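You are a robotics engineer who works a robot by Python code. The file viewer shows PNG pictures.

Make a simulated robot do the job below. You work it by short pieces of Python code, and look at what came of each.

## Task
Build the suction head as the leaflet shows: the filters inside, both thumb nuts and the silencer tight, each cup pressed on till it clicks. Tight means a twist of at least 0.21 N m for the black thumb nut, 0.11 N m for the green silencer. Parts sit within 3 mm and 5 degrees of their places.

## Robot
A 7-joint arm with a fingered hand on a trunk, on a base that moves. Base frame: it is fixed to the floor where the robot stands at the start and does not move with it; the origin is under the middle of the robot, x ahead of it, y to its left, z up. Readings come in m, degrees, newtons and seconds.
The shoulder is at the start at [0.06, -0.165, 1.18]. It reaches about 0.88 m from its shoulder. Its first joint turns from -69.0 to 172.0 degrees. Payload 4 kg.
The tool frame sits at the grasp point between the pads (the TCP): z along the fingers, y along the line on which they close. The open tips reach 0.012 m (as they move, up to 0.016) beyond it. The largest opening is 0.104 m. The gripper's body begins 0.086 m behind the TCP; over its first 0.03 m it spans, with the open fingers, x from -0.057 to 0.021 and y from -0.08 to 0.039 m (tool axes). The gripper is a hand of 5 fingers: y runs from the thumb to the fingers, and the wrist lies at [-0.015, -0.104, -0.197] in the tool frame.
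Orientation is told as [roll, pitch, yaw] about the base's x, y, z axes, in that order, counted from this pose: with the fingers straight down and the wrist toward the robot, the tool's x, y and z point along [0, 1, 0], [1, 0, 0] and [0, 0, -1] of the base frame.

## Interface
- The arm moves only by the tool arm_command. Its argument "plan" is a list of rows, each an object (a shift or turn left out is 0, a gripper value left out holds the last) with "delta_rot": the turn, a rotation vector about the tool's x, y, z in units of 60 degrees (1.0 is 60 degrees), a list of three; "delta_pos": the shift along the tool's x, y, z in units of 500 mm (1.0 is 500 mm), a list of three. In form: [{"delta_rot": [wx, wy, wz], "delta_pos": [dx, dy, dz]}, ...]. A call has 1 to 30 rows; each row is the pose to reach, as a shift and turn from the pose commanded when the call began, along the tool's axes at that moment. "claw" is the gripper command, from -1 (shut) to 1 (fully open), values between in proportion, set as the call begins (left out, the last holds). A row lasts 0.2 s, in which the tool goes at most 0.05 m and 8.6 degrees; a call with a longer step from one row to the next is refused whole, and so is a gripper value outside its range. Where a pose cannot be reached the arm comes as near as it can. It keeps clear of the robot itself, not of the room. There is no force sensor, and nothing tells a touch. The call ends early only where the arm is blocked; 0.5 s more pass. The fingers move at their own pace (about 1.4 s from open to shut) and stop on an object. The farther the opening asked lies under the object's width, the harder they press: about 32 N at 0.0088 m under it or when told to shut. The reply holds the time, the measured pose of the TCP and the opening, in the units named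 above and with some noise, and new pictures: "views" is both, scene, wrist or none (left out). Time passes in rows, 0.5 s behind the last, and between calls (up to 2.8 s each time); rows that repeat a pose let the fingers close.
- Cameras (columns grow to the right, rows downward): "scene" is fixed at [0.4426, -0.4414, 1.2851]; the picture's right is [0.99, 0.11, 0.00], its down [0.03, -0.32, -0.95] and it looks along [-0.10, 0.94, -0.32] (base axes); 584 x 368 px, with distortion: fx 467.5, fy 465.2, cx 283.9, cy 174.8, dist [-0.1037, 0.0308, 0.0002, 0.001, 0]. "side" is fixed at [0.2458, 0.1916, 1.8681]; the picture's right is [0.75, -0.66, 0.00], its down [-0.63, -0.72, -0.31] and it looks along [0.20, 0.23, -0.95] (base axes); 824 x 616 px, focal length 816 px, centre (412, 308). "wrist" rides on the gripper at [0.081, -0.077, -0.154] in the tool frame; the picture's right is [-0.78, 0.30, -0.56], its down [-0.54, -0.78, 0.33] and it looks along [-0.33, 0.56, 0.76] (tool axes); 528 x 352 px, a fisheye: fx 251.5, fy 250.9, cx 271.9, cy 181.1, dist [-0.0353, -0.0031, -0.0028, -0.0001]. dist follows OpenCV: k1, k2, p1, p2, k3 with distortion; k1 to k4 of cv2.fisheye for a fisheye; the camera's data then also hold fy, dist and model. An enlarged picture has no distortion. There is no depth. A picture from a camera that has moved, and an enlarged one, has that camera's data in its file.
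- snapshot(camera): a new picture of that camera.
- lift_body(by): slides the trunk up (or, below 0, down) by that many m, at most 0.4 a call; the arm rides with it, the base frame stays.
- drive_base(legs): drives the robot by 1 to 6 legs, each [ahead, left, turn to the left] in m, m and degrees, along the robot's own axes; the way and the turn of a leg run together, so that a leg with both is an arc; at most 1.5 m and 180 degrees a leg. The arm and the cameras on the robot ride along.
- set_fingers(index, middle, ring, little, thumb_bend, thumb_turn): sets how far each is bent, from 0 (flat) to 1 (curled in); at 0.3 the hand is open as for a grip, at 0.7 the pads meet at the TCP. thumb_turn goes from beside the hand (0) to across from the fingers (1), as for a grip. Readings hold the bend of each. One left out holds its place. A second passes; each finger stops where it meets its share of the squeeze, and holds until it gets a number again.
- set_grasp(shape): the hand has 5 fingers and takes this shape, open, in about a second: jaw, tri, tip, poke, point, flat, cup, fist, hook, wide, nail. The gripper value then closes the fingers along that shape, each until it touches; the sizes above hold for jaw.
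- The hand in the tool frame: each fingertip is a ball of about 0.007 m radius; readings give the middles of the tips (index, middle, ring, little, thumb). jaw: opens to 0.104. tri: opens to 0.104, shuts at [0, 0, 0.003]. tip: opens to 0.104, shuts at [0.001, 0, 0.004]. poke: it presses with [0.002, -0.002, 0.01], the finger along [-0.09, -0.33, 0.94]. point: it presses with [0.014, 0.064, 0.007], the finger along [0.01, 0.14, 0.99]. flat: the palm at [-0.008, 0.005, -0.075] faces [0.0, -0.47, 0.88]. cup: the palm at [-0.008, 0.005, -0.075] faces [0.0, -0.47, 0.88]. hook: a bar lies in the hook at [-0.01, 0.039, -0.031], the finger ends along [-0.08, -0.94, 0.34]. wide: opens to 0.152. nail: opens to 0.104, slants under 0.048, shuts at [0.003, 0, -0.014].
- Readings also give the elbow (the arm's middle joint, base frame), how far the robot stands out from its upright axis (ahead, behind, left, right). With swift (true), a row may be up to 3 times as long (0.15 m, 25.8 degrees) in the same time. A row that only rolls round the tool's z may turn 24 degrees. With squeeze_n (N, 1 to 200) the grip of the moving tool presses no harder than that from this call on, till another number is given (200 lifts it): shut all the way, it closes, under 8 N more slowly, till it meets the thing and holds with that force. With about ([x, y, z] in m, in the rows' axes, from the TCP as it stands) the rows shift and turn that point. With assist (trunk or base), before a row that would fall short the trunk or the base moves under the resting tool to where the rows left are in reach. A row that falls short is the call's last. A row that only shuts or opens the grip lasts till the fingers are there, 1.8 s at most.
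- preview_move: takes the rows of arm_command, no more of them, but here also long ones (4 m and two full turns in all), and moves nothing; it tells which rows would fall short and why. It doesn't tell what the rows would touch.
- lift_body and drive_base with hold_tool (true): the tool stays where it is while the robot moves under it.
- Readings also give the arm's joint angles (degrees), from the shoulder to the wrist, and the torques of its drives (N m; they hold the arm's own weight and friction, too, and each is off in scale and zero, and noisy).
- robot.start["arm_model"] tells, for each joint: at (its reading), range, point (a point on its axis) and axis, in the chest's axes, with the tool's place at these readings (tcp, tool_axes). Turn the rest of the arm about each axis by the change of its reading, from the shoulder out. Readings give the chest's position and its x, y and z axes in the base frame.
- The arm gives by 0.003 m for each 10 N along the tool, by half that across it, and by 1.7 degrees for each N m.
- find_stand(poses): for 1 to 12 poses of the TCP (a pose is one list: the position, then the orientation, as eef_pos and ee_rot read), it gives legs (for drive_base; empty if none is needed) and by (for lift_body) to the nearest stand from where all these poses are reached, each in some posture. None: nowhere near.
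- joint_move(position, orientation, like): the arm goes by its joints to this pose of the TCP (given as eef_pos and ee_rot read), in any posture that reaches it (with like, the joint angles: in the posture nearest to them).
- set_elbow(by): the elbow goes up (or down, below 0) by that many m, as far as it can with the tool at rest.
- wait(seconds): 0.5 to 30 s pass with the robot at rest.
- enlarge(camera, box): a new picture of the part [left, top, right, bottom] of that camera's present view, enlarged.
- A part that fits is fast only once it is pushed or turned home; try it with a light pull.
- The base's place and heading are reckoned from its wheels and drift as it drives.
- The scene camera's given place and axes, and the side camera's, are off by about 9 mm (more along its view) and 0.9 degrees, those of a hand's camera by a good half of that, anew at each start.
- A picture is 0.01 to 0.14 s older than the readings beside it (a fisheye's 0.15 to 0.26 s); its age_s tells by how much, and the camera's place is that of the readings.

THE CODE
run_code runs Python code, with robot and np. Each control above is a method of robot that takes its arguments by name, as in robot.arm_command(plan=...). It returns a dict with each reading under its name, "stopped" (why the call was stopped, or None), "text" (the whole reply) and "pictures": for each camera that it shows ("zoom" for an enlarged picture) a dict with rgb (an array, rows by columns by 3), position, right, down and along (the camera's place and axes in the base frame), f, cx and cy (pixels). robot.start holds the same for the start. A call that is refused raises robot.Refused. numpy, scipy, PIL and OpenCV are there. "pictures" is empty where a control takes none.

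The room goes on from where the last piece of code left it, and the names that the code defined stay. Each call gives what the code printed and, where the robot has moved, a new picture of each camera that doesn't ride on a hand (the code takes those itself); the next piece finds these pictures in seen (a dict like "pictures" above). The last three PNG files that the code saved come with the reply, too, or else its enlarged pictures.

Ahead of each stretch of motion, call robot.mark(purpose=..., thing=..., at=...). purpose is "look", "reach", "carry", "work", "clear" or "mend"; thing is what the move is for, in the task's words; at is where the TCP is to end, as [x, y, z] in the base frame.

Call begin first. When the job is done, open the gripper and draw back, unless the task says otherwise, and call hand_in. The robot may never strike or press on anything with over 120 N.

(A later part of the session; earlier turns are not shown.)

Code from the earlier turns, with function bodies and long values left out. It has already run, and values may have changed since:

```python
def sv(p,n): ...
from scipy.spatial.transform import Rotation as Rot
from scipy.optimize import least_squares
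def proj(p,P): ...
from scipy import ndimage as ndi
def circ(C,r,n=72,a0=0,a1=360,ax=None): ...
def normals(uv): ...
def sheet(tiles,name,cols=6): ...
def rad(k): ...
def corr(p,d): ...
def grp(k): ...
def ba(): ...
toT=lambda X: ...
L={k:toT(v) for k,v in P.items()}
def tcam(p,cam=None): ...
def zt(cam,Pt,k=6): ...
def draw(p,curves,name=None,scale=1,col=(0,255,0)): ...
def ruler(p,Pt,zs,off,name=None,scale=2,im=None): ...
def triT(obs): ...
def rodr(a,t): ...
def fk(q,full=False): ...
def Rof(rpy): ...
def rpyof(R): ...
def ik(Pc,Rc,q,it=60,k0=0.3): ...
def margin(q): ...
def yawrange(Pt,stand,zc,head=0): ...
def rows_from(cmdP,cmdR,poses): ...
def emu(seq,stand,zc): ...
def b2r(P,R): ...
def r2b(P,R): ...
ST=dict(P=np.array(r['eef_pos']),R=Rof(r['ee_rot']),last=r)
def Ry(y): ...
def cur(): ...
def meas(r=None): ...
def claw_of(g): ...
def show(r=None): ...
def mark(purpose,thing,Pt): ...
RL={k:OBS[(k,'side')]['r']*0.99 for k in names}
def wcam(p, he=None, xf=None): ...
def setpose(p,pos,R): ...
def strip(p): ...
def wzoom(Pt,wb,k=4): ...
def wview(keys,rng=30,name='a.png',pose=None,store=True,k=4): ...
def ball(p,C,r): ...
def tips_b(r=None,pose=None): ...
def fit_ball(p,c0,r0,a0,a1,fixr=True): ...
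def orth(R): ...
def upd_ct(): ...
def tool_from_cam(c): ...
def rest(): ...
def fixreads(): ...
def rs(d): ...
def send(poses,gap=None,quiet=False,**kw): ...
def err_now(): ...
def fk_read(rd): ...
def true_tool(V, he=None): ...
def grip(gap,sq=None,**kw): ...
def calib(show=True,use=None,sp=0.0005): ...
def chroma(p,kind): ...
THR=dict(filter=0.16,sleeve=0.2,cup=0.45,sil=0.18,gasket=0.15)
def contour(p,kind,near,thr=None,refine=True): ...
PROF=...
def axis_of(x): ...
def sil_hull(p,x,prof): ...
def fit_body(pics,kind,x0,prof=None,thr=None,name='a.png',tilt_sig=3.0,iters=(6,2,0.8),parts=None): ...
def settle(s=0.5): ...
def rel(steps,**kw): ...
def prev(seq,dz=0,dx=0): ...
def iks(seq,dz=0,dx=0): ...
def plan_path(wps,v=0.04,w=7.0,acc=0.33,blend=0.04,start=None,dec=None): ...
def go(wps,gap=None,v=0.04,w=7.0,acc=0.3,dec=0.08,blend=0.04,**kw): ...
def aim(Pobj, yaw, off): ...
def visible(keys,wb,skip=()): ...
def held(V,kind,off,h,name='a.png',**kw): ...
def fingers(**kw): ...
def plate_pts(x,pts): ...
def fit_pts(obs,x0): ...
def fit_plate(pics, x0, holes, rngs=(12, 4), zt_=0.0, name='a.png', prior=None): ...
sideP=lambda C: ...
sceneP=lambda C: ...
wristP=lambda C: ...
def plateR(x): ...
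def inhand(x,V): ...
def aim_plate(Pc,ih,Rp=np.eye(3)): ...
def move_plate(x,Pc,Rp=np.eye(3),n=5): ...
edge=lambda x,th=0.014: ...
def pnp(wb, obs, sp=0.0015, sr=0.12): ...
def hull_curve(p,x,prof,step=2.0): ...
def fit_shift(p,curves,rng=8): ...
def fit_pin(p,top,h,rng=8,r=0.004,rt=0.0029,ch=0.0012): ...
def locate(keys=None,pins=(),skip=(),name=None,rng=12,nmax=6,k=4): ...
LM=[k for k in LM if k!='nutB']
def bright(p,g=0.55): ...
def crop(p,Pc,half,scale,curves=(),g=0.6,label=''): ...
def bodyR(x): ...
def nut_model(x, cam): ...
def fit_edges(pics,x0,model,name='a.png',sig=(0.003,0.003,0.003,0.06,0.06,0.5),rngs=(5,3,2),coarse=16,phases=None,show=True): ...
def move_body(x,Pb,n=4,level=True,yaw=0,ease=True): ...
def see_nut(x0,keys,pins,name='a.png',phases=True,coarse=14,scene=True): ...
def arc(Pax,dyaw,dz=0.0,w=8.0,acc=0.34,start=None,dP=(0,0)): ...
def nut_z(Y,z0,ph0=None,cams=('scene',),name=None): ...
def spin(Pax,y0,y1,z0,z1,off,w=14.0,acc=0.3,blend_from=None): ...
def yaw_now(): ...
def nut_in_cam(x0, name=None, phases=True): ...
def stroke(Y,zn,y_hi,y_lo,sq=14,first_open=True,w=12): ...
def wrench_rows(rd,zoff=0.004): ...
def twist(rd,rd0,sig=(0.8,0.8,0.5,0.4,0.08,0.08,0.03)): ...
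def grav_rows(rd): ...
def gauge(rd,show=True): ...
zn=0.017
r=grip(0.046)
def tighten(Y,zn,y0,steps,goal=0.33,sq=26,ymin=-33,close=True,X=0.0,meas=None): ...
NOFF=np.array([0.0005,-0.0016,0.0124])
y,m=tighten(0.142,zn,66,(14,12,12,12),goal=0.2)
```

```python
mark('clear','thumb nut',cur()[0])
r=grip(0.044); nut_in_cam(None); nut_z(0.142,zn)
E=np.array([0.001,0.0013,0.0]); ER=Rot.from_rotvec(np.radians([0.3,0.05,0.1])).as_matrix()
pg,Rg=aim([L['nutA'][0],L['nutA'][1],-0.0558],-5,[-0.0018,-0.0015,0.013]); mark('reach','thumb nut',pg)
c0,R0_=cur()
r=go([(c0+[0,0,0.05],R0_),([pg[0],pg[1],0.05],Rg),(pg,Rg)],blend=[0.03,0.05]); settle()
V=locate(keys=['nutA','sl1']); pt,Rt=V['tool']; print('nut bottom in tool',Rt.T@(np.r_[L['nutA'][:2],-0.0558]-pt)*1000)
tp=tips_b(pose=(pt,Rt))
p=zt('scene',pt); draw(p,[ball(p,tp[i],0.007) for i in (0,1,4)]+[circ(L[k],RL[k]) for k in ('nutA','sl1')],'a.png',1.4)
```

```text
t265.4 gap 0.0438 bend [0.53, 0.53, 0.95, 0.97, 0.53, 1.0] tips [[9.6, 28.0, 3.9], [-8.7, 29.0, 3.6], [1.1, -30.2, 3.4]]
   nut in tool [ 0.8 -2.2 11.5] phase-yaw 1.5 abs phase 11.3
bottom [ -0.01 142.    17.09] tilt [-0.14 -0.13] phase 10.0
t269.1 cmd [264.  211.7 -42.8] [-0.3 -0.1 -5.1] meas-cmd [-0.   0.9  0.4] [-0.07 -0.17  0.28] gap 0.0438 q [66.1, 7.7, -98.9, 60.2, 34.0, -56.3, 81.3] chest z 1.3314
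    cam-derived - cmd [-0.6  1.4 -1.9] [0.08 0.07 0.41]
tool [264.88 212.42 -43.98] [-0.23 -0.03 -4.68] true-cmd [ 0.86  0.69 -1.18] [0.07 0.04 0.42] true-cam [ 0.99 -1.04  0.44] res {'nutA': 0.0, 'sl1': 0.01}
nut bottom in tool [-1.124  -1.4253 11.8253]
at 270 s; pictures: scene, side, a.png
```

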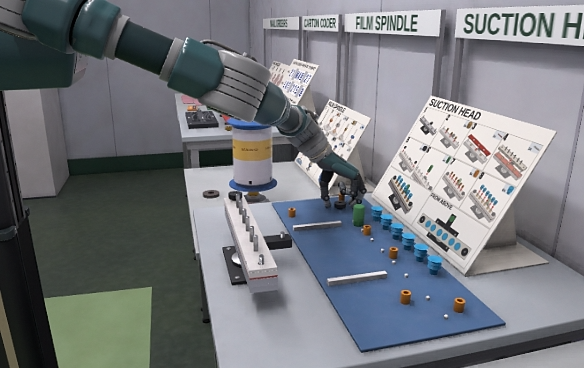

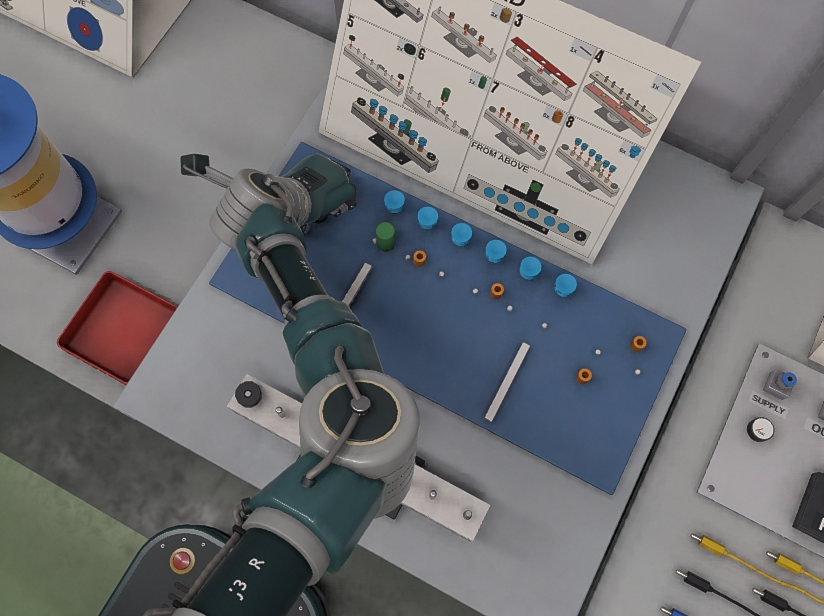

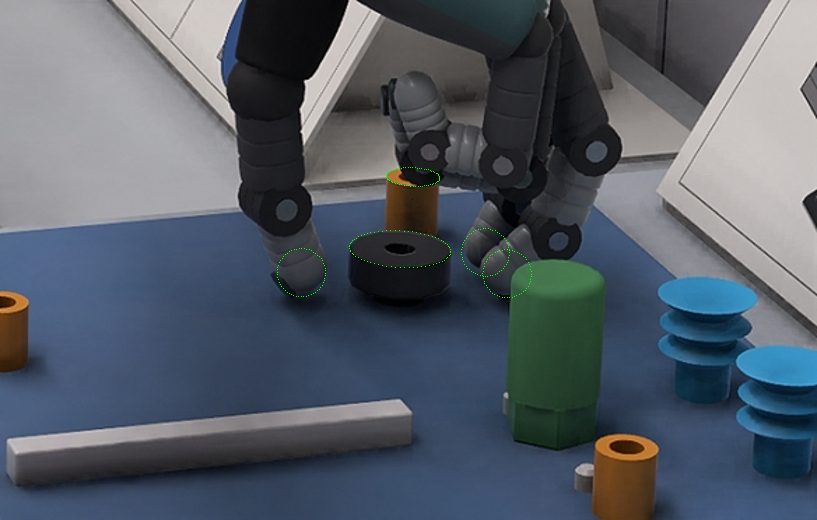

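```python
LM=[k for k in LM if k!='nutA']
r=grip(0.0,14)
OFF=np.array([-0.0018,-0.0024,0.012])
E=np.array([0.0006,0.0008,-0.0005])
pp,Rp=aim([0,-0.142,0.037],50,OFF); mark('carry','thumb nut',pp-[0,0,0.015])
c0,R0_=cur()
print(prev([([c0[0],c0[1],0.085],R0_),(pp+[0,0,0.036],Rp),(pp,Rp)]+[(pp-[0,0,0.017],y_) for y_ in (55,20,-20,-45,-68)]))
r=go([([c0[0],c0[1],0.085],R0_),(pp+[0,0,0.038],Rp),(pp,Rp)],blend=[0.05,0.026]); settle()
sv(robot.snapshot(camera='wrist')['pictures']['wrist'],'b.png')
V,xn=see_nut(np.r_[0,-0.142,0.037,0,0,0],[],['n6','n5','n4','n3'],coarse=22)
```

```text
t270.9 gap 0.0218 bend [0.63, 0.62, 0.95, 0.96, 0.59, 1.0] tips [[9.5, 15.0, 3.9], [-7.6, 16.7, 3.6], [-0.1, -23.3, 3.1]]
every row is in reach
t276.0 cmd [  -0.4 -139.8   49.5] [-0.2  0.2 49.9] meas-cmd [-0.5 -0.4  1.3] [ 0.32 -0.06 -0.02] gap 0.0201 q [78.4, 88.9, -110.9, 114.2, 101.8, -28.2, -41.0] chest z 1.3332
    cam-derived - cmd [-1.5  1.5  0.3] [0.3  0.1  0.17]
tool [  -0.26 -138.7    48.79] [-0.02  0.09 50.03] true-cmd [ 0.17  1.11 -0.71] [0.22 0.09 0.13] true-cam [ 1.68 -0.37 -0.97] res {'n6': 0.03, 'n5': 0.05, 'n4': 0.04, 'n3': 0.05}
bottom [   0.62 -141.47   36.08] tilt [-0.74  1.15] phase 2.6
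   in tool [-2.45 -1.54 12.71] phase-yaw 12.5
at 277 s; pictures: scene, side, b.png, a.png
```

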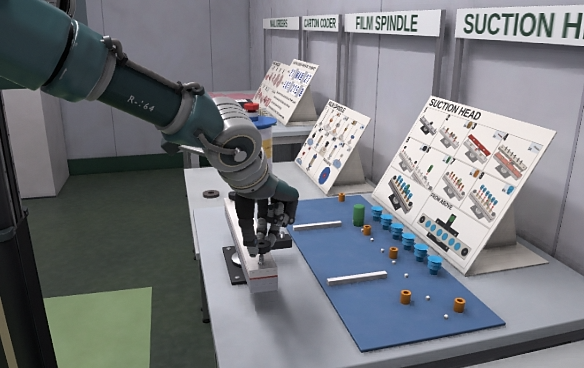

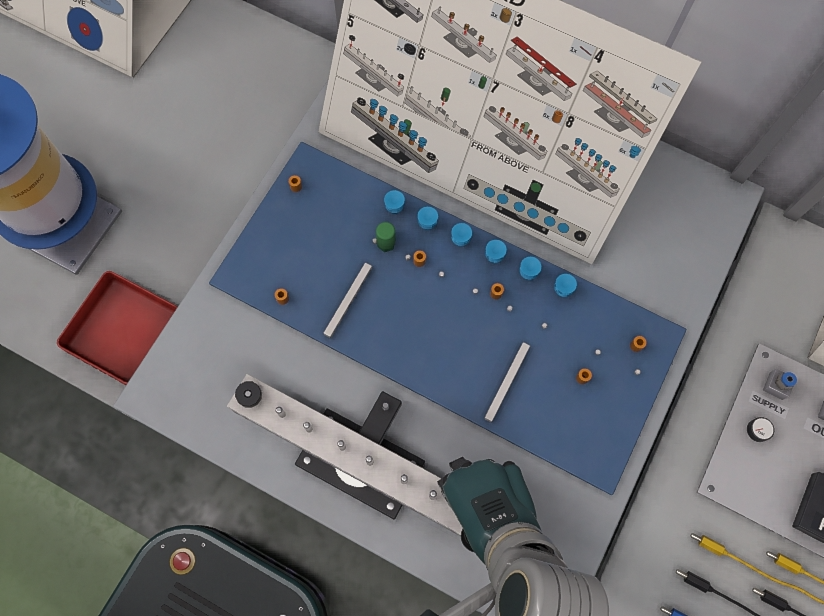

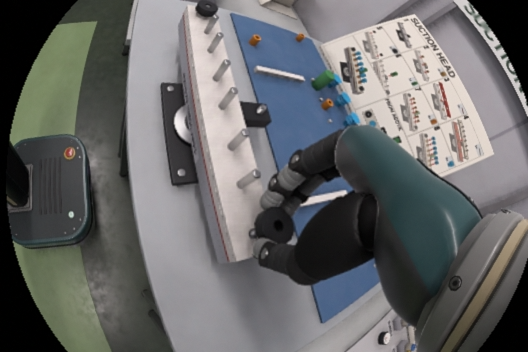

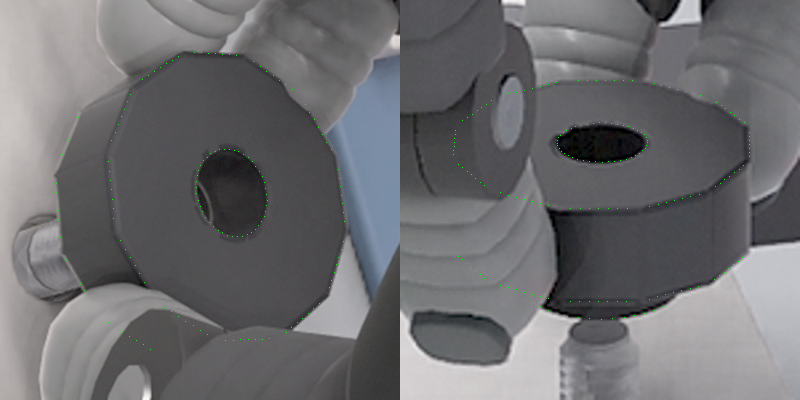

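```python
ps_=move_body(xn,[0,-0.142,0.033],n=2); c,R=ps_[-1]
r=send(ps_+[(c-[0,0,d],R) for d in (0.002,0.0045,0.0075,0.010,0.0117,0.0125)]); settle(); print(ST['last']['joint torques'])
V,xn=see_nut(np.r_[0,-0.142,0.022,0,0,xn[5]],[],['n6','n5','n4','n3'],phases=False,coarse=14)
```

```text
t278.6 cmd [  -1.3 -140.5   33.9] [-0.6 -1.1 49.9] meas-cmd [-0.4  1.7  3. ] [ 0.11 -0.14  0.17] gap 0.0199 q [76.4, 88.2, -112.0, 112.9, 104.5, -24.2, -45.3] chest z 1.3333
    cam-derived - cmd [-0.7  2.   0.7] [0.11 0.11 0.3 ]
[5.02, 4.07, 4.35, 1.73, 0.1, 0.28, -0.03]
tool [  -1.28 -139.16   34.01] [-0.47 -1.12 50.14] true-cmd [0.04 1.34 0.1 ] [0.11 0.12 0.24] true-cam [ 0.86 -0.45 -0.56] res {'n6': 0.06, 'n5': 0.14, 'n4': 0.03, 'n3': 0.04}
bottom [   0.25 -141.9    21.9 ] tilt [-0.36  0.26] phase 3.2
   in tool [-2.83 -1.36 12.11] phase-yaw 13.0
at 279 s; pictures: scene, side, a.png
```

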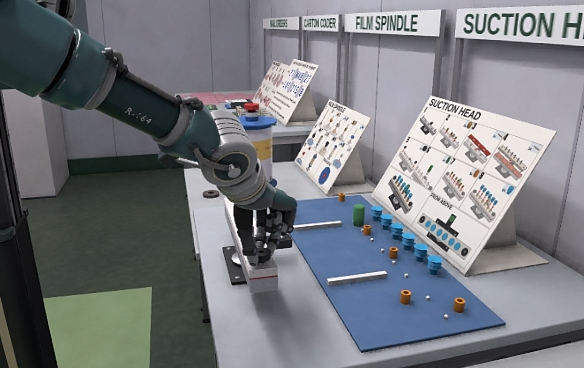

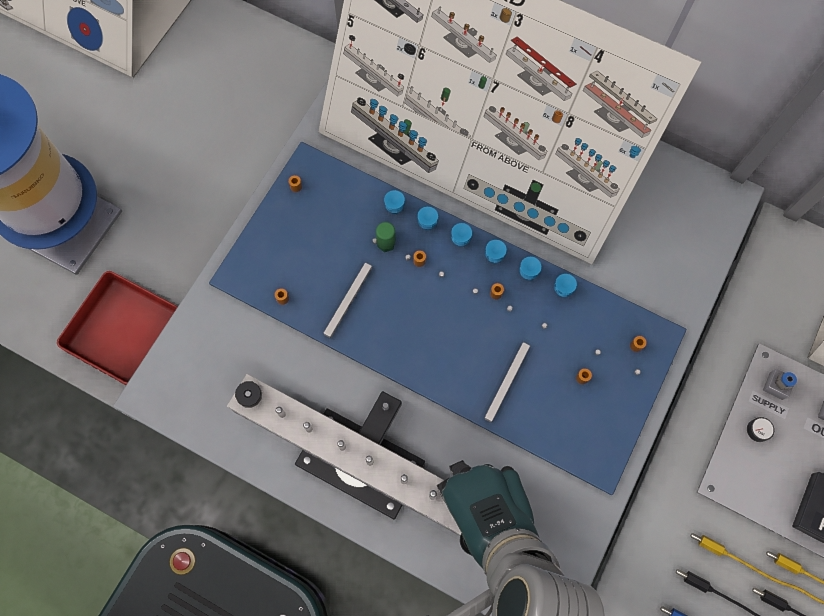

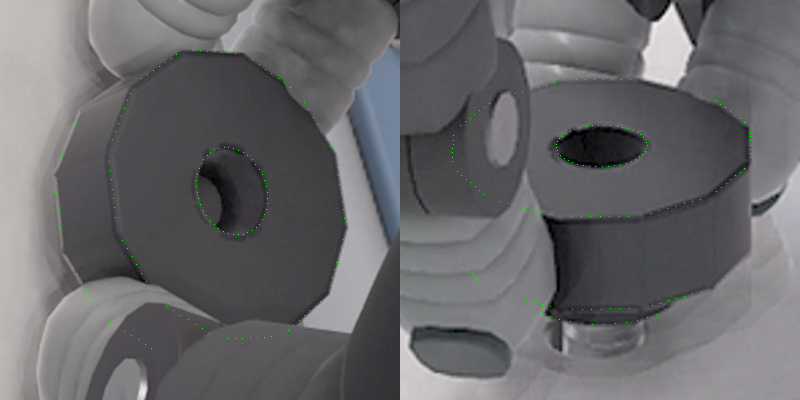

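```python
mark('work','thumb nut',cur()[0])
E=np.array([0.0004,0.0011,-0.0004]); ER=Rot.from_rotvec(np.radians([0.2,0.08,0.18])).as_matrix()
axc=np.array([0,-0.142,0])-E
r=send(arc(axc,-115,dz=-0.001,w=10,acc=0.3)); gauge(r)
NOFF=np.array([-0.0012,-0.0015,0.0131])
def stroke(Y,zn,y_hi,y_lo,sq=14,w=12,X=0.0):
    # starts and ends with the grip closed at y_lo
    send([cur()],0.037,quiet=True)
    send(spin([X,Y],yaw_now(),y_hi,zn,zn,NOFF,w=15,blend_from=cur()),quiet=True)
    x=nut_z(Y,zn,name='a.png')
    send([cur()],0.0,quiet=True,squeeze_n=sq); nut_in_cam(None,'b.png')
    dz=1.25e-3*(y_hi-y_lo)/360
    r=send(spin([X,Y],y_hi,y_lo,zn,zn-dz,NOFF,w=w),quiet=True); gauge(r); print('    q',r['joint angles']); return x[2],dz
zn=0.0217
for i in range(2):
    z,dz=stroke(-0.142,zn,52,-65); zn-=dz
```

```text
t282.1 cmd [   2.3 -143.4   32.9] [ -0.6  -1.1 -65.1] meas-cmd [2.5 1.9 1.7] [ 0.12 -0.66 -0.11] gap 0.0198 q [71.8, 66.3, -108.9, 126.1, 33.8, -94.2, 136.6] chest z 1.3318
    cam-derived - cmd [0.7 0.7 1. ] [ 0.44 -0.54  0.24]
t282.1 yaw -65.2 twist -0.09 F [-4.2  2.5 -0.6] gap 0.0198
bottom [   0.07 -142.     21.59] tilt [-0.05 -0.05] phase 9.9
   nut in tool [-2.  -1.6 12.4] phase-yaw 19.2 abs phase 11.2
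t291.5 yaw -65.3 twist -0.05 F [-4.8  0.9 -0.5] gap 0.0185
    q [66.9, 68.0, -102.9, 126.7, 32.9, -94.5, 134.8]
bottom [   0.13 -142.     21.17] tilt [-0.01 -0.06] phase 11.9
   nut in tool [-1.6 -1.6 12.5] phase-yaw 19.3 abs phase 11.5
t300.2 yaw -65.2 twist -0.06 F [-2.5 -0.7 -0.1] gap 0.0241
    q [60.4, 68.4, -95.7, 126.5, 31.8, -95.3, 132.4]
at 300 s; pictures: scene, side, a.png, b.png
```

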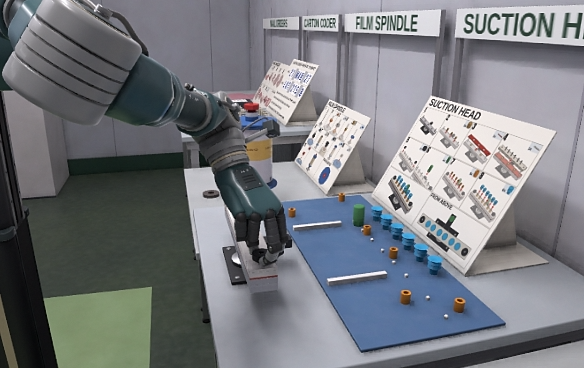

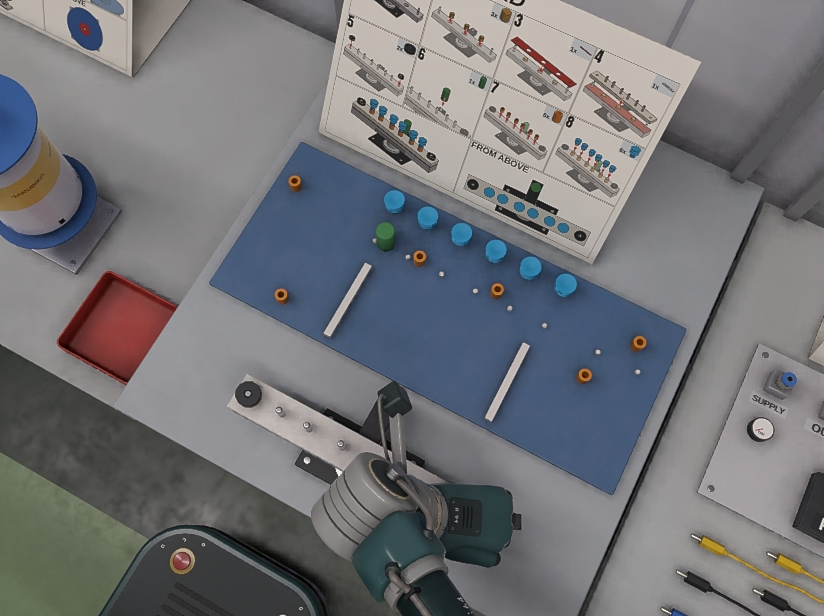

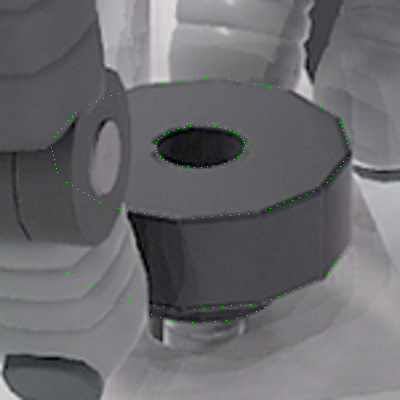

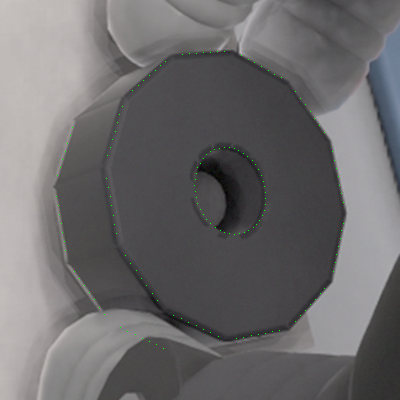

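```python
zn=0.02117-dz+0.00005
for i in range(9):
    z,dz=stroke(-0.142,zn,52,-65); el=r2b(ST['last']['elbow'],np.eye(3))[0]; print('    elbow',np.round(el,2))
    if abs(z-zn)>0.0004 or el[2]<0.2 or gauge(ST['last'],False)<-0.2: print('check'); zn=z-dz; break
    zn=z-dz+0.00003
    if zn<0.01735: break
print(zn)
```

```text
bottom [   0.13 -142.     20.78] tilt [ 0.   -0.06] phase 16.7
   nut in tool [-2.1 -2.8 12.6] phase-yaw 24.7 abs phase 16.6
t309.0 yaw -65.4 twist -0.08 F [-5.6  0.6 -0.5] gap 0.0189
    q [55.3, 68.4, -89.5, 126.3, 30.9, -96.5, 130.6]
    elbow [-0.21 -0.31  0.34]
bottom [   0.08 -142.     20.41] tilt [ 0.04 -0.04] phase 20.2
   nut in tool [-1.1 -2.4 12.1] phase-yaw 27.1 abs phase 19.0
t317.7 yaw -65.3 twist -0.10 F [-2.2  1.  -0.3] gap 0.0236
    q [56.2, 68.2, -91.1, 126.4, 30.5, -96.5, 131.4]
    elbow [-0.21 -0.31  0.34]
bottom [   0.12 -142.     19.99] tilt [-0.01 -0.02] phase 22.8
   nut in tool [-1.6 -2.7 12.8] phase-yaw 0.3 abs phase 22.1
t326.4 yaw -65.2 twist -0.06 F [-5.  -1.  -0.3] gap 0.0187
    q [56.1, 68.4, -91.1, 126.1, 30.4, -95.8, 131.3]
    elbow [-0.21 -0.31  0.34]
bottom [   0.15 -142.     19.63] tilt [-0.03 -0.04] phase 19.2
   nut in tool [-2.  -2.3 12.8] phase-yaw 7.9 abs phase 29.9
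t334.9 yaw -65.4 twist -0.06 F [-4.8 -0.6 -0.3] gap 0.0191
    q [56.2, 68.4, -91.1, 126.3, 30.4, -96.2, 131.5]
    elbow [-0.21 -0.31  0.34]
bottom [   0.2  -142.     19.21] tilt [ 0.02 -0.49] phase 22.9
   nut in tool [-0.5 -2.3 12.2] phase-yaw 6.0 abs phase 28.0
t343.5 yaw -65.2 twist -0.02 F [2.1 0.3 0.1] gap 0.0229
    q [58.4, 68.2, -93.5, 126.3, 31.0, -96.0, 131.7]
    elbow [-0.21 -0.31  0.34]
bottom [   0.1  -142.     18.83] tilt [ 0.06 -0.07] phase 14.0
   nut in tool [-1.3 -1.4 12.1] phase-yaw 9.6 abs phase 1.5
t352.3 yaw -65.6 twist -0.10 F [-3.9 -0.3 -0.3] gap 0.0203
    q [58.6, 68.0, -94.0, 126.0, 31.1, -95.9, 132.2]
    elbow [-0.21 -0.31  0.34]
bottom [   0.17 -142.     18.4 ] tilt [-0.09 -0.48] phase 4.8
   nut in tool [-1.5 -1.7 12.5] phase-yaw 12.9 abs phase 4.7
t360.8 yaw -65.2 twist -0.06 F [-0.8 -0.5 -0. ] gap 0.0204
    q [60.4, 68.1, -95.7, 126.2, 31.6, -95.5, 132.3]
    elbow [-0.21 -0.31  0.34]
bottom [   0.1  -142.     17.98] tilt [-0.04 -0.22] phase 6.2
   nut in tool [-0.3 -3.9 10.8] phase-yaw 16.5 abs phase 8.5
t369.6 yaw -65.4 twist -0.06 F [-3.6  1.8 -0.5] gap 0.0187
    q [58.8, 67.8, -94.3, 125.6, 31.3, -95.7, 132.2]
    elbow [-0.21 -0.31  0.34]
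bottom [   0.08 -142.     17.62] tilt [ 0.04 -0.05] phase 14.0
   nut in tool [-0.5 -2.4 11. ] phase-yaw 23.1 abs phase 15.0
t378.2 yaw -65.3 twist -0.08 F [-2.3  0.7 -0.2] gap 0.0216
    q [54.9, 68.1, -89.7, 126.2, 30.3, -96.4, 131.0]
    elbow [-0.21 -0.31  0.34]
0.017248073805264455
at 378 s; pictures: scene, side, a.png, b.png
```

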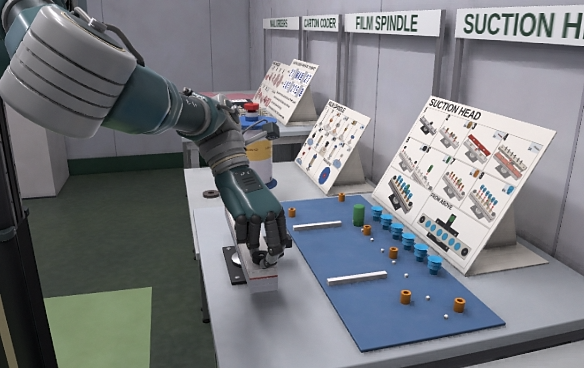

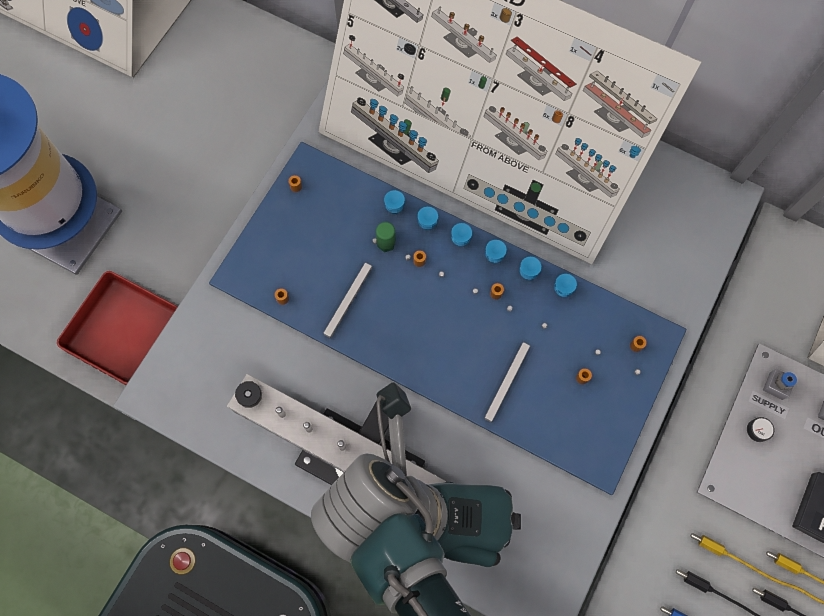

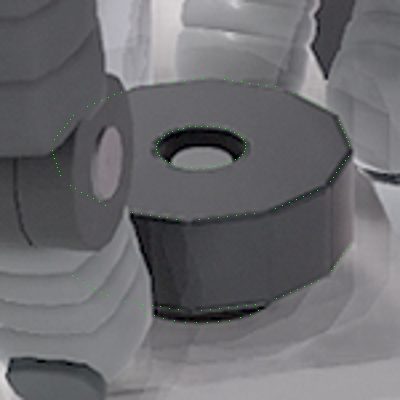

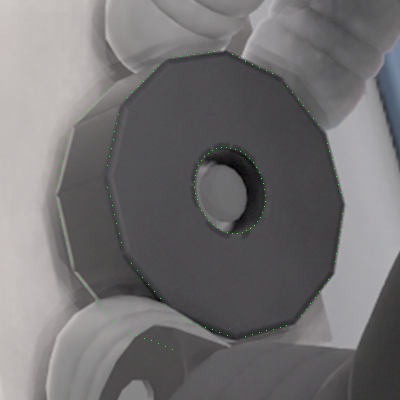

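```python
zn=0.0171
send([cur()],0.037,quiet=True)
NOFF=np.array([-0.0002,-0.0014,0.0131])
send(spin([0,-0.142],yaw_now(),52,zn,zn,NOFF,w=15,blend_from=cur()),quiet=True); nut_z(-0.142,zn)
y,m=tighten(-0.142,zn,52,(65,22,16,14),goal=0.30,sq=24,ymin=-66)
print(y,m)
```

```text
bottom [   0.11 -142.     17.21] tilt [-0.02 -0.03] phase 17.4
t383.8 yaw 51.8 twist 0.06 F [-0.3  0.6  0. ] gap 0.024
   nut in tool [ 0.3 -2.1 12.2] phase-yaw 25.1 abs phase 17.0
t386.6 yaw -13.3 twist -0.04 F [-2.2  0.7 -0.3] gap 0.0148
   nut in tool [-0.1 -1.  13.8] phase-yaw 22.4 abs phase 9.3
t388.0 yaw -35.1 twist -0.08 F [-1.8  2.3 -0.4] gap 0.0147
   nut in tool [-0.3 -1.  13.7] phase-yaw 23.5 abs phase 18.5
t389.3 yaw -50.9 twist -0.11 F [-2.4  3.4 -0.5] gap 0.0144
   nut in tool [ 0.4 -1.5 13. ] phase-yaw 25.4 abs phase 4.8
t390.6 yaw -65.1 twist -0.15 F [-1.5  3.6 -0.5] gap 0.0138
   nut in tool [-0.3 -1.7 13. ] phase-yaw 29.0 abs phase 24.0
-65 -0.148764368502068
at 391 s; pictures: scene, side, c.png, b.png
```

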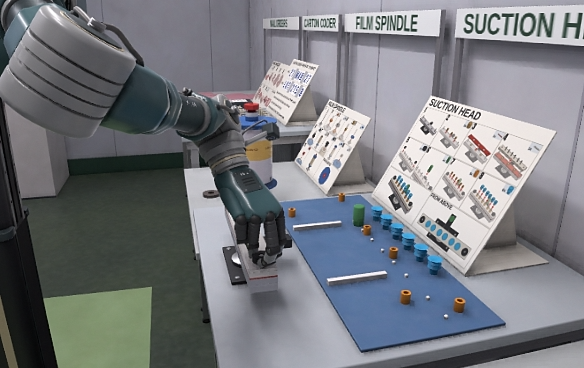

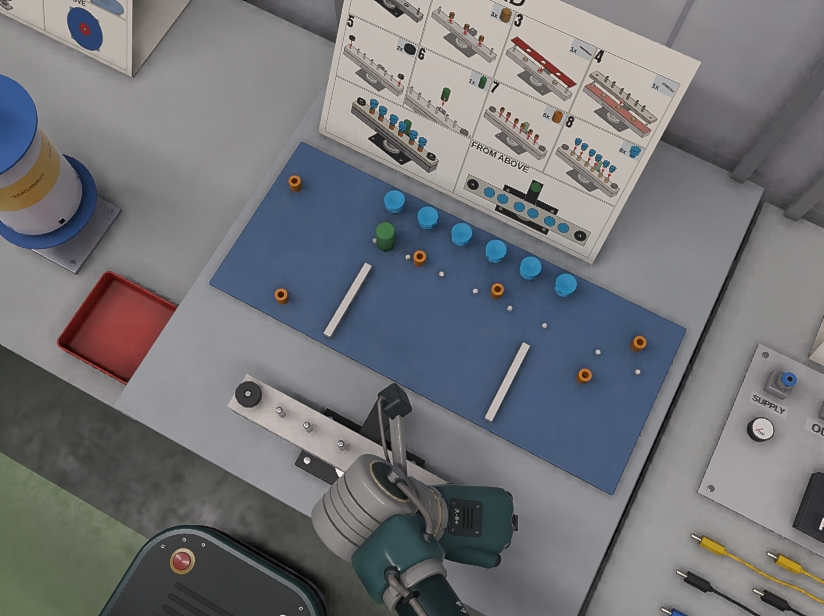

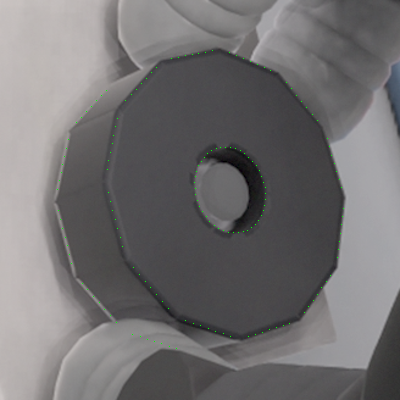

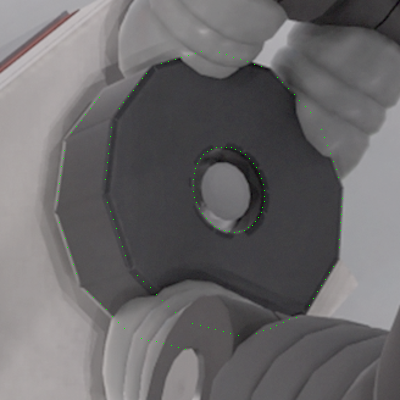

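```python
zn=0.017
send([cur()],0.037,quiet=True); gauge(ST['last'])
NOFF=np.array([-0.0004,-0.0014,0.0128])
send(spin([0,-0.142],yaw_now(),25,zn,zn,NOFF,w=15,blend_from=cur()),quiet=True); nut_z(-0.142,zn)
y,m=tighten(-0.142,zn,25,(16,12,10,9,8,8),goal=0.31,sq=26,ymin=-66)
print(y,m)
```

```text
t392.1 yaw -65.1 twist 0.01 F [-0.  -0.1  0. ] gap 0.0379
bottom [   0.08 -142.     17.01] tilt [-0.05  0.01] phase 26.3
t396.2 yaw 24.7 twist 0.07 F [ 0.3 -0.5 -0. ] gap 0.02
   nut in tool [-1.1 -2.5 11.5] phase-yaw 0.1 abs phase 24.8
t397.7 yaw 9.0 twist -0.09 F [ 2.1 -2.7  0.2] gap 0.0145
   nut in tool [-3.  -0.7 11.7] phase-yaw 14.7 abs phase 23.9
t399.0 yaw -2.9 twist -0.20 F [ 1.5 -4.6  0.1] gap 0.0147
   nut in tool [-4.  -0.2 12.5] phase-yaw 14.0 abs phase 11.4
t400.3 yaw -12.8 twist -0.11 F [0.6 0.  0.1] gap 0.0147
   nut in tool [-1.4  0.2 12.4] phase-yaw 18.3 abs phase 5.7
t401.5 yaw -21.8 twist -0.14 F [ 0.2  2.2 -0. ] gap 0.0146
   nut in tool [ 0.3 -1.1 12.3] phase-yaw 27.4 abs phase 5.7
t402.6 yaw -29.4 twist -0.23 F [-0.6  0.8 -0.1] gap 0.0146
   nut in tool [-1.1 -0.4 12.6] phase-yaw 0.8 abs phase 1.6
t404.1 yaw -37.7 twist -0.31 F [-2.3 -0.4 -0.2] gap 0.015
   nut in tool [-1.8 -0.3 12.7] phase-yaw 0.1 abs phase 22.6
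-38 -0.3134971336712791
at 404 s; pictures: scene, side, c.png, b.png
```

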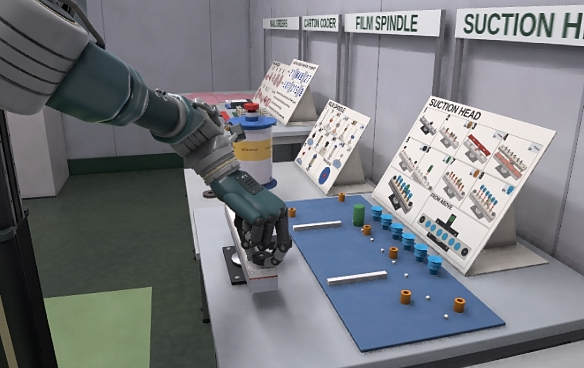

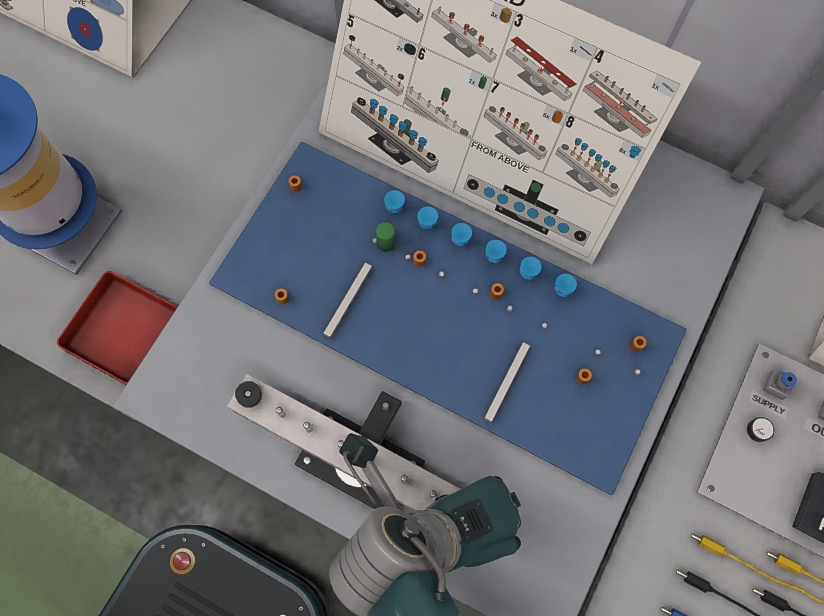

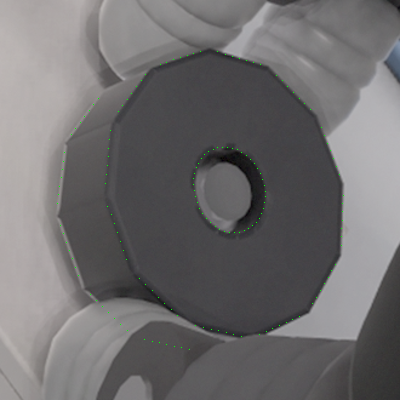

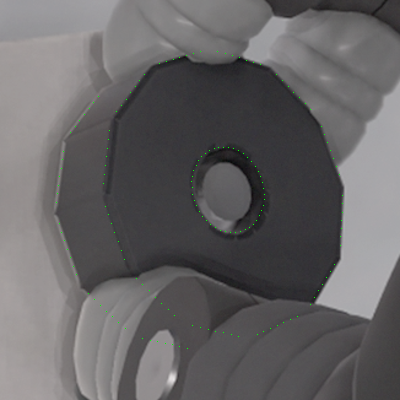

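```python
y,m=tighten(-0.142,zn,y,(7,),goal=0.35,ymin=-66,close=False)
```

```text
t405.1 yaw -44.3 twist -0.37 F [-3.1  0.8 -0.4] gap 0.0151
   nut in tool [-1.9 -0.5 12.1] phase-yaw 2.3 abs phase 18.2
at 405 s; pictures: scene, side, b.png
```

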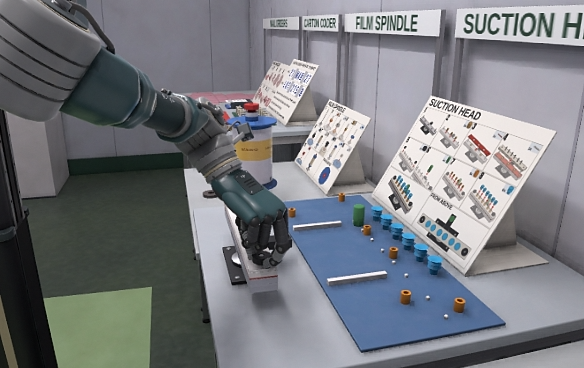

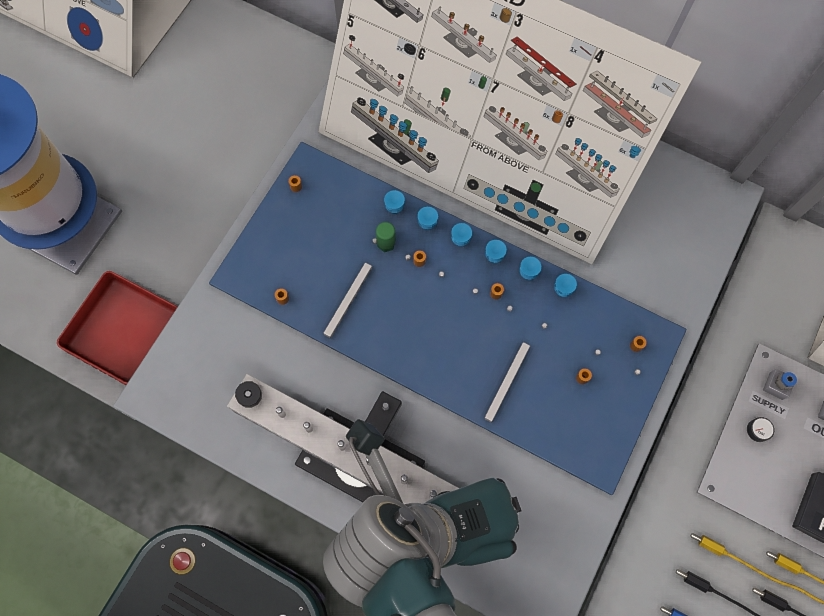

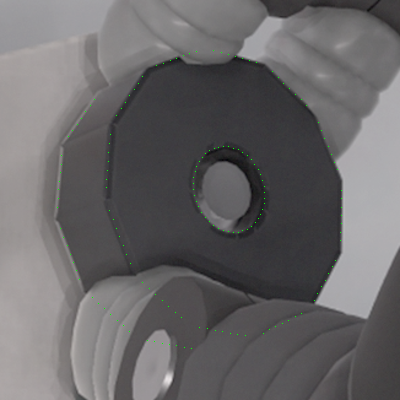

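```python
mark('clear','thumb nut',cur()[0])
r=grip(0.040); nut_in_cam(None)
PROF['sil']=[(0.0108,0),(0.0112,0.0098),(0.012,0.0105),(0.012,0.0445),(0.0115,0.0463),(0.0103,0.0475),(0.0085,0.048)]
xs=fit_body([zt('side',L['sil']-[0,0,0.02]),zt('scene',L['sil']-[0,0,0.02])],'sil',np.r_[L['sil'][:2],-0.056,0,0],name='b.png')
E=np.array([0.0008,0.0008,-0.0008]); ER=Rot.from_rotvec(np.radians([0.2,0.05,0.2])).as_matrix()
pg,Rg=aim([xs[0],xs[1],-0.056],35,[-0.0016,-0.0012,0.040]); print(pg)
c0,R0_=cur()
seq=[(c0+[0,0,0.05],R0_),([pg[0],pg[1],0.075],Rg),(pg,Rg),([pg[0],pg[1],0.07],Rg),([0.17,0.055,0.075],100),([0.068,0,0.07],165),([0.068,0,0.03],165)]+[([0.068,0,0.03],y_) for y_ in (120,70,20,-20,-50)]
print(prev(seq))
```

```text
t406.6 gap 0.0401 bend [0.55, 0.54, 0.95, 0.96, 0.55, 1.0] tips [[8.0, 27.4, 4.3], [-9.1, 27.5, 3.9], [-0.2, -28.8, 3.6]]
   nut in tool [-0.3  0.3 11.5] phase-yaw 4.3 abs phase 19.4
body bottom [268.88 110.21 -57.12] tilt [-0.66  1.37] sd [0.05 0.05 0.07 0.07 0.09]
[ 0.2681  0.1114 -0.0152]
would fall short: row 6, 7, 8 (row 6: joint 6, 7 at its end (1 is at the shoulder); short by 0.035 m and 86.0 degrees; another posture of the arm reaches the last pose; with assist the robot looks for a place from which the rows are in reach)
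at 407 s; pictures: scene, side, b.png
```

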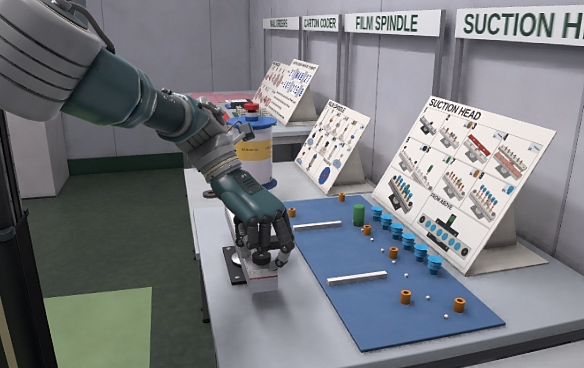

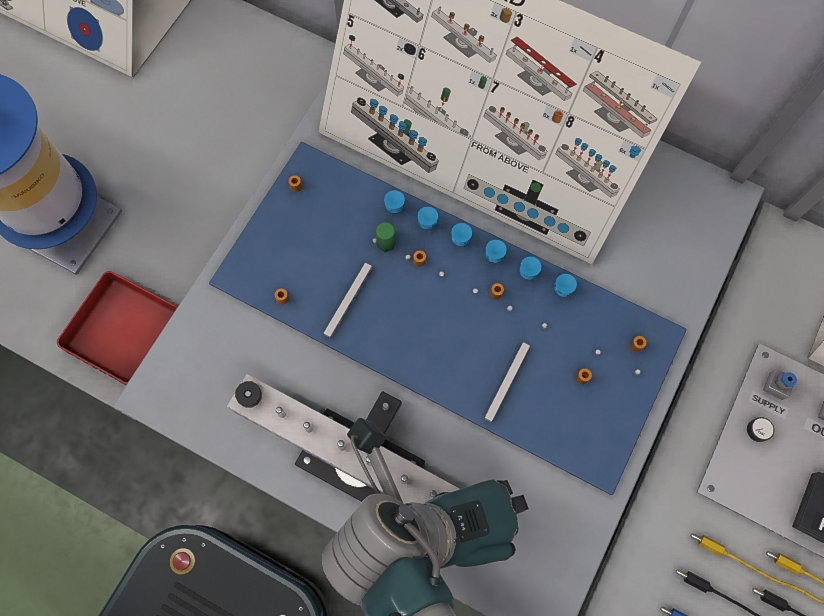

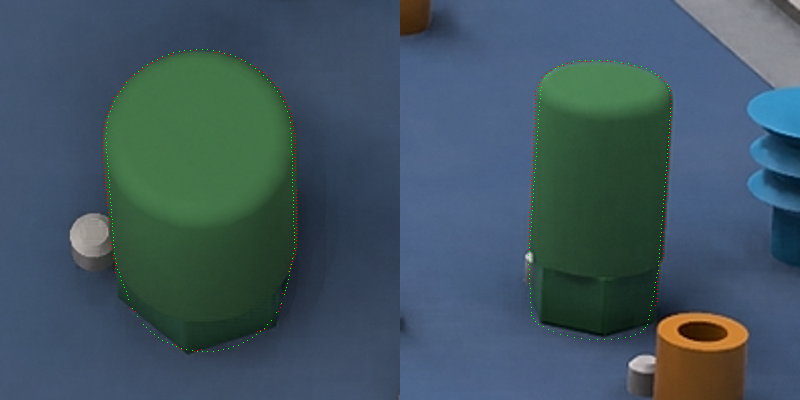

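```python
pS=[zt('side',L['sil']-[0,0,0.02]),zt('scene',L['sil']-[0,0,0.02])]
for p in pS:
    m=chroma(p,'sil'); c=proj(p,L['sil']-[0,0,0.02])[0].astype(int); print(np.round(m[c[1],c[0]-90:c[0]+90:10],2))
def chroma(p,kind):
    im=ndi.gaussian_filter(np.asarray(p['rgb'],float),(0.7,0.7,0)); R_,G_,B_=im[...,0],im[...,1],im[...,2]; s=R_+G_+B_+15
    if kind in('filter','sleeve'): return (R_-B_)/s
    if kind=='cup': return (B_+G_-2*R_)/s
    if kind=='sil': return (G_-np.maximum(R_,B_))/s
THR['sil']=0.04
for rr,hh in ((0.0125,0.047),):
    PROF['sil']=[(0.0108,0),(0.0112,0.0098),(rr,0.0102),(rr,hh-0.0035),(rr-0.0003,hh-0.0021),(rr-0.001,hh-0.001),(rr-0.0021,hh-0.0003),(rr-0.0035,hh)]
    xs=fit_body(pS,'sil',np.r_[L['sil'][:2],-0.056,0,0],name='b.png')
base=[(c0+[0,0,0.05],R0_),([pg[0],pg[1],0.075],Rg),(pg,Rg),([pg[0],pg[1],0.07],Rg),([0.068,0,0.07],40),([0.068,0,0.03],40)]
for ymax in (90,110,130,150,170):
    print(ymax,prev(base+[([0.068,0,0.03],y_) for y_ in (0,-50,0,40,75,ymax,75,40,0,-50,0,40,75,ymax)]))
```

```text
[-0.03 -0.02 -0.03  0.05  0.32  0.34  0.34  0.33  0.33  0.34  0.34  0.34  0.34  0.33  0.29 -0.03 -0.03 -0.03]
[-0.04 -0.04 -0.04 -0.04 -0.04 -0.03  0.27  0.31  0.31  0.31  0.3   0.31  0.3  -0.04 -0.04 -0.03 -0.04  0.08]
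body bottom [268.94 110.42 -56.55] tilt [0.03 0.78] sd [0.05 0.05 0.05 0.07 0.08]
90 every row is in reach
110 every row is in reach
130 every row is in reach
150 would fall short: row 12, 13, 20 (row 12: joint 6, 7 at its end (1 is at the shoulder); short by 0.002 m and 101.0 degrees; another posture of the arm reaches the last pose; with assist the robot looks for a place from which the rows are in reach)
170 would fall short: row 12, 13, 20 (row 12: joint 6, 7 at its end (1 is at the shoulder); short by 0.002 m and 82.0 degrees; another posture of the arm reaches the last pose; with assist the robot looks for a place from which the rows are in reach)
at 407 s; pictures: scene, side, b.png
```

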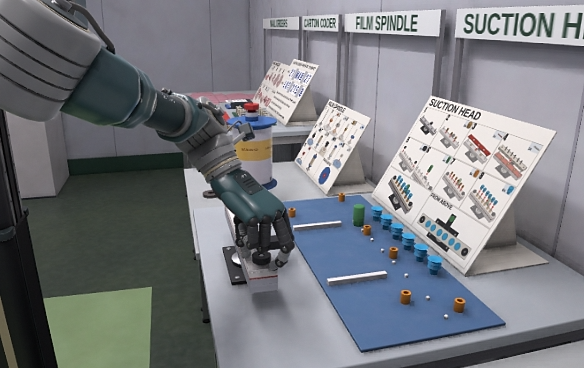

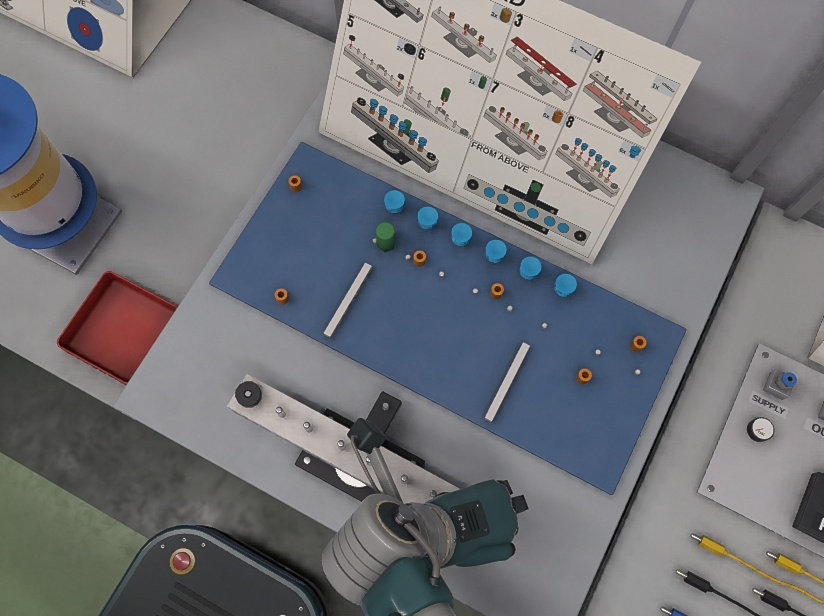

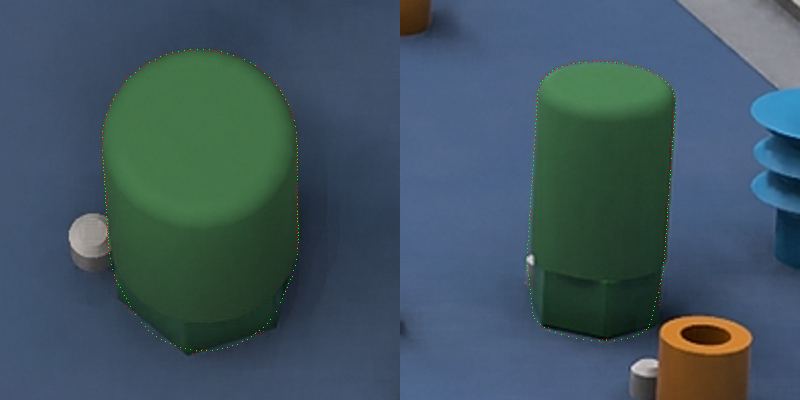

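```python
def silprof(rr,hh,fr=0.0035): return [(0.0108,0),(0.0112,0.0098),(rr,0.0102),(rr,hh-fr)]+[(rr-fr+fr*np.cos(a),hh-fr+fr*np.sin(a)) for a in np.radians([22,45,68,90])]
Cs=[contour(p,'sil',sil_hull(p,xs,PROF['sil'])[1]) for p in pS]
def rs(v):
    x=np.r_[v[:2],-0.056,0,0]; out=[]
    for p,(uv,nr) in zip(pS,Cs):
        H,_=sil_hull(p,x,silprof(*v[2:])); out.append((uv@H.equations[:,:2].T+H.equations[:,2]).max(1))
    return np.concatenate(out)
s=least_squares(rs,[xs[0],xs[1],0.012,0.047,0.0035],x_scale=1e-3,loss='cauchy',f_scale=0.5); print(s.x*1000,np.median(np.abs(s.fun)))
PROF['sil']=silprof(*s.x[2:]); xs=fit_body(pS,'sil',np.r_[s.x[:2],-0.056,0,0],name='b.png')
def ikpath(seq):
    rd=ST['last']; C=orth(np.array(rd['chest axes']).T); q=np.radians(rd['joint angles'])
    for p,y in seq:
        P_,R_=b2r(np.array(p,float),Ry(y)); q,e=ik(C.T@(P_-rd['chest position']),C.T@R_,q,40,k0=0.05); print(np.round(p,2),y if np.isscalar(y) else '',np.round(np.degrees(q)),round(e*1000,1))
ikpath([([0.068,0,0.03],y_) for y_ in (-55,-30,0,30,50,70,85,100,115,130)])
```

```text
[269.4389 110.4391  12.4119  46.3786   3.2413] 0.4079714602332274
body bottom [268.84 110.28 -56.03] tilt [-0.23  1.  ] sd [0.05 0.04 0.04 0.07 0.08]
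[0.07 0.   0.03] -55 [  60.   43.  -91.  115.   32. -105.  129.] 0.0
[0.07 0.   0.03] -30 [ 62.  50. -96. 121.  25. -88. 110.] 0.0
[0.07 0.   0.03] 0 [ 64.  60. -98. 123.  22. -63.  84.] 0.0
[0.07 0.   0.03] 30 [  69.   65. -102.  118.   37.  -38.   47.] 0.0
[0.07 0.   0.03] 50 [  76.   65. -108.  112.   67.  -27.    5.] 0.0
[0.07 0.   0.03] 70 [  75.   62. -105.  105.  101.  -33.  -41.] 0.0
[0.07 0.   0.03] 85 [ 70.  60. -97.  99. 110. -45. -63.] 0.0
[0.07 0.   0.03] 100 [ 67.  56. -91.  93. 114. -57. -78.] 0.0
[0.07 0.   0.03] 115 [ 66.  52. -88.  88. 114. -68. -90.] 0.0
[0.07 0.   0.03] 130 [  66.   47.  -87.   84.  113.  -79. -102.] 0.0
at 407 s; pictures: b.png
```

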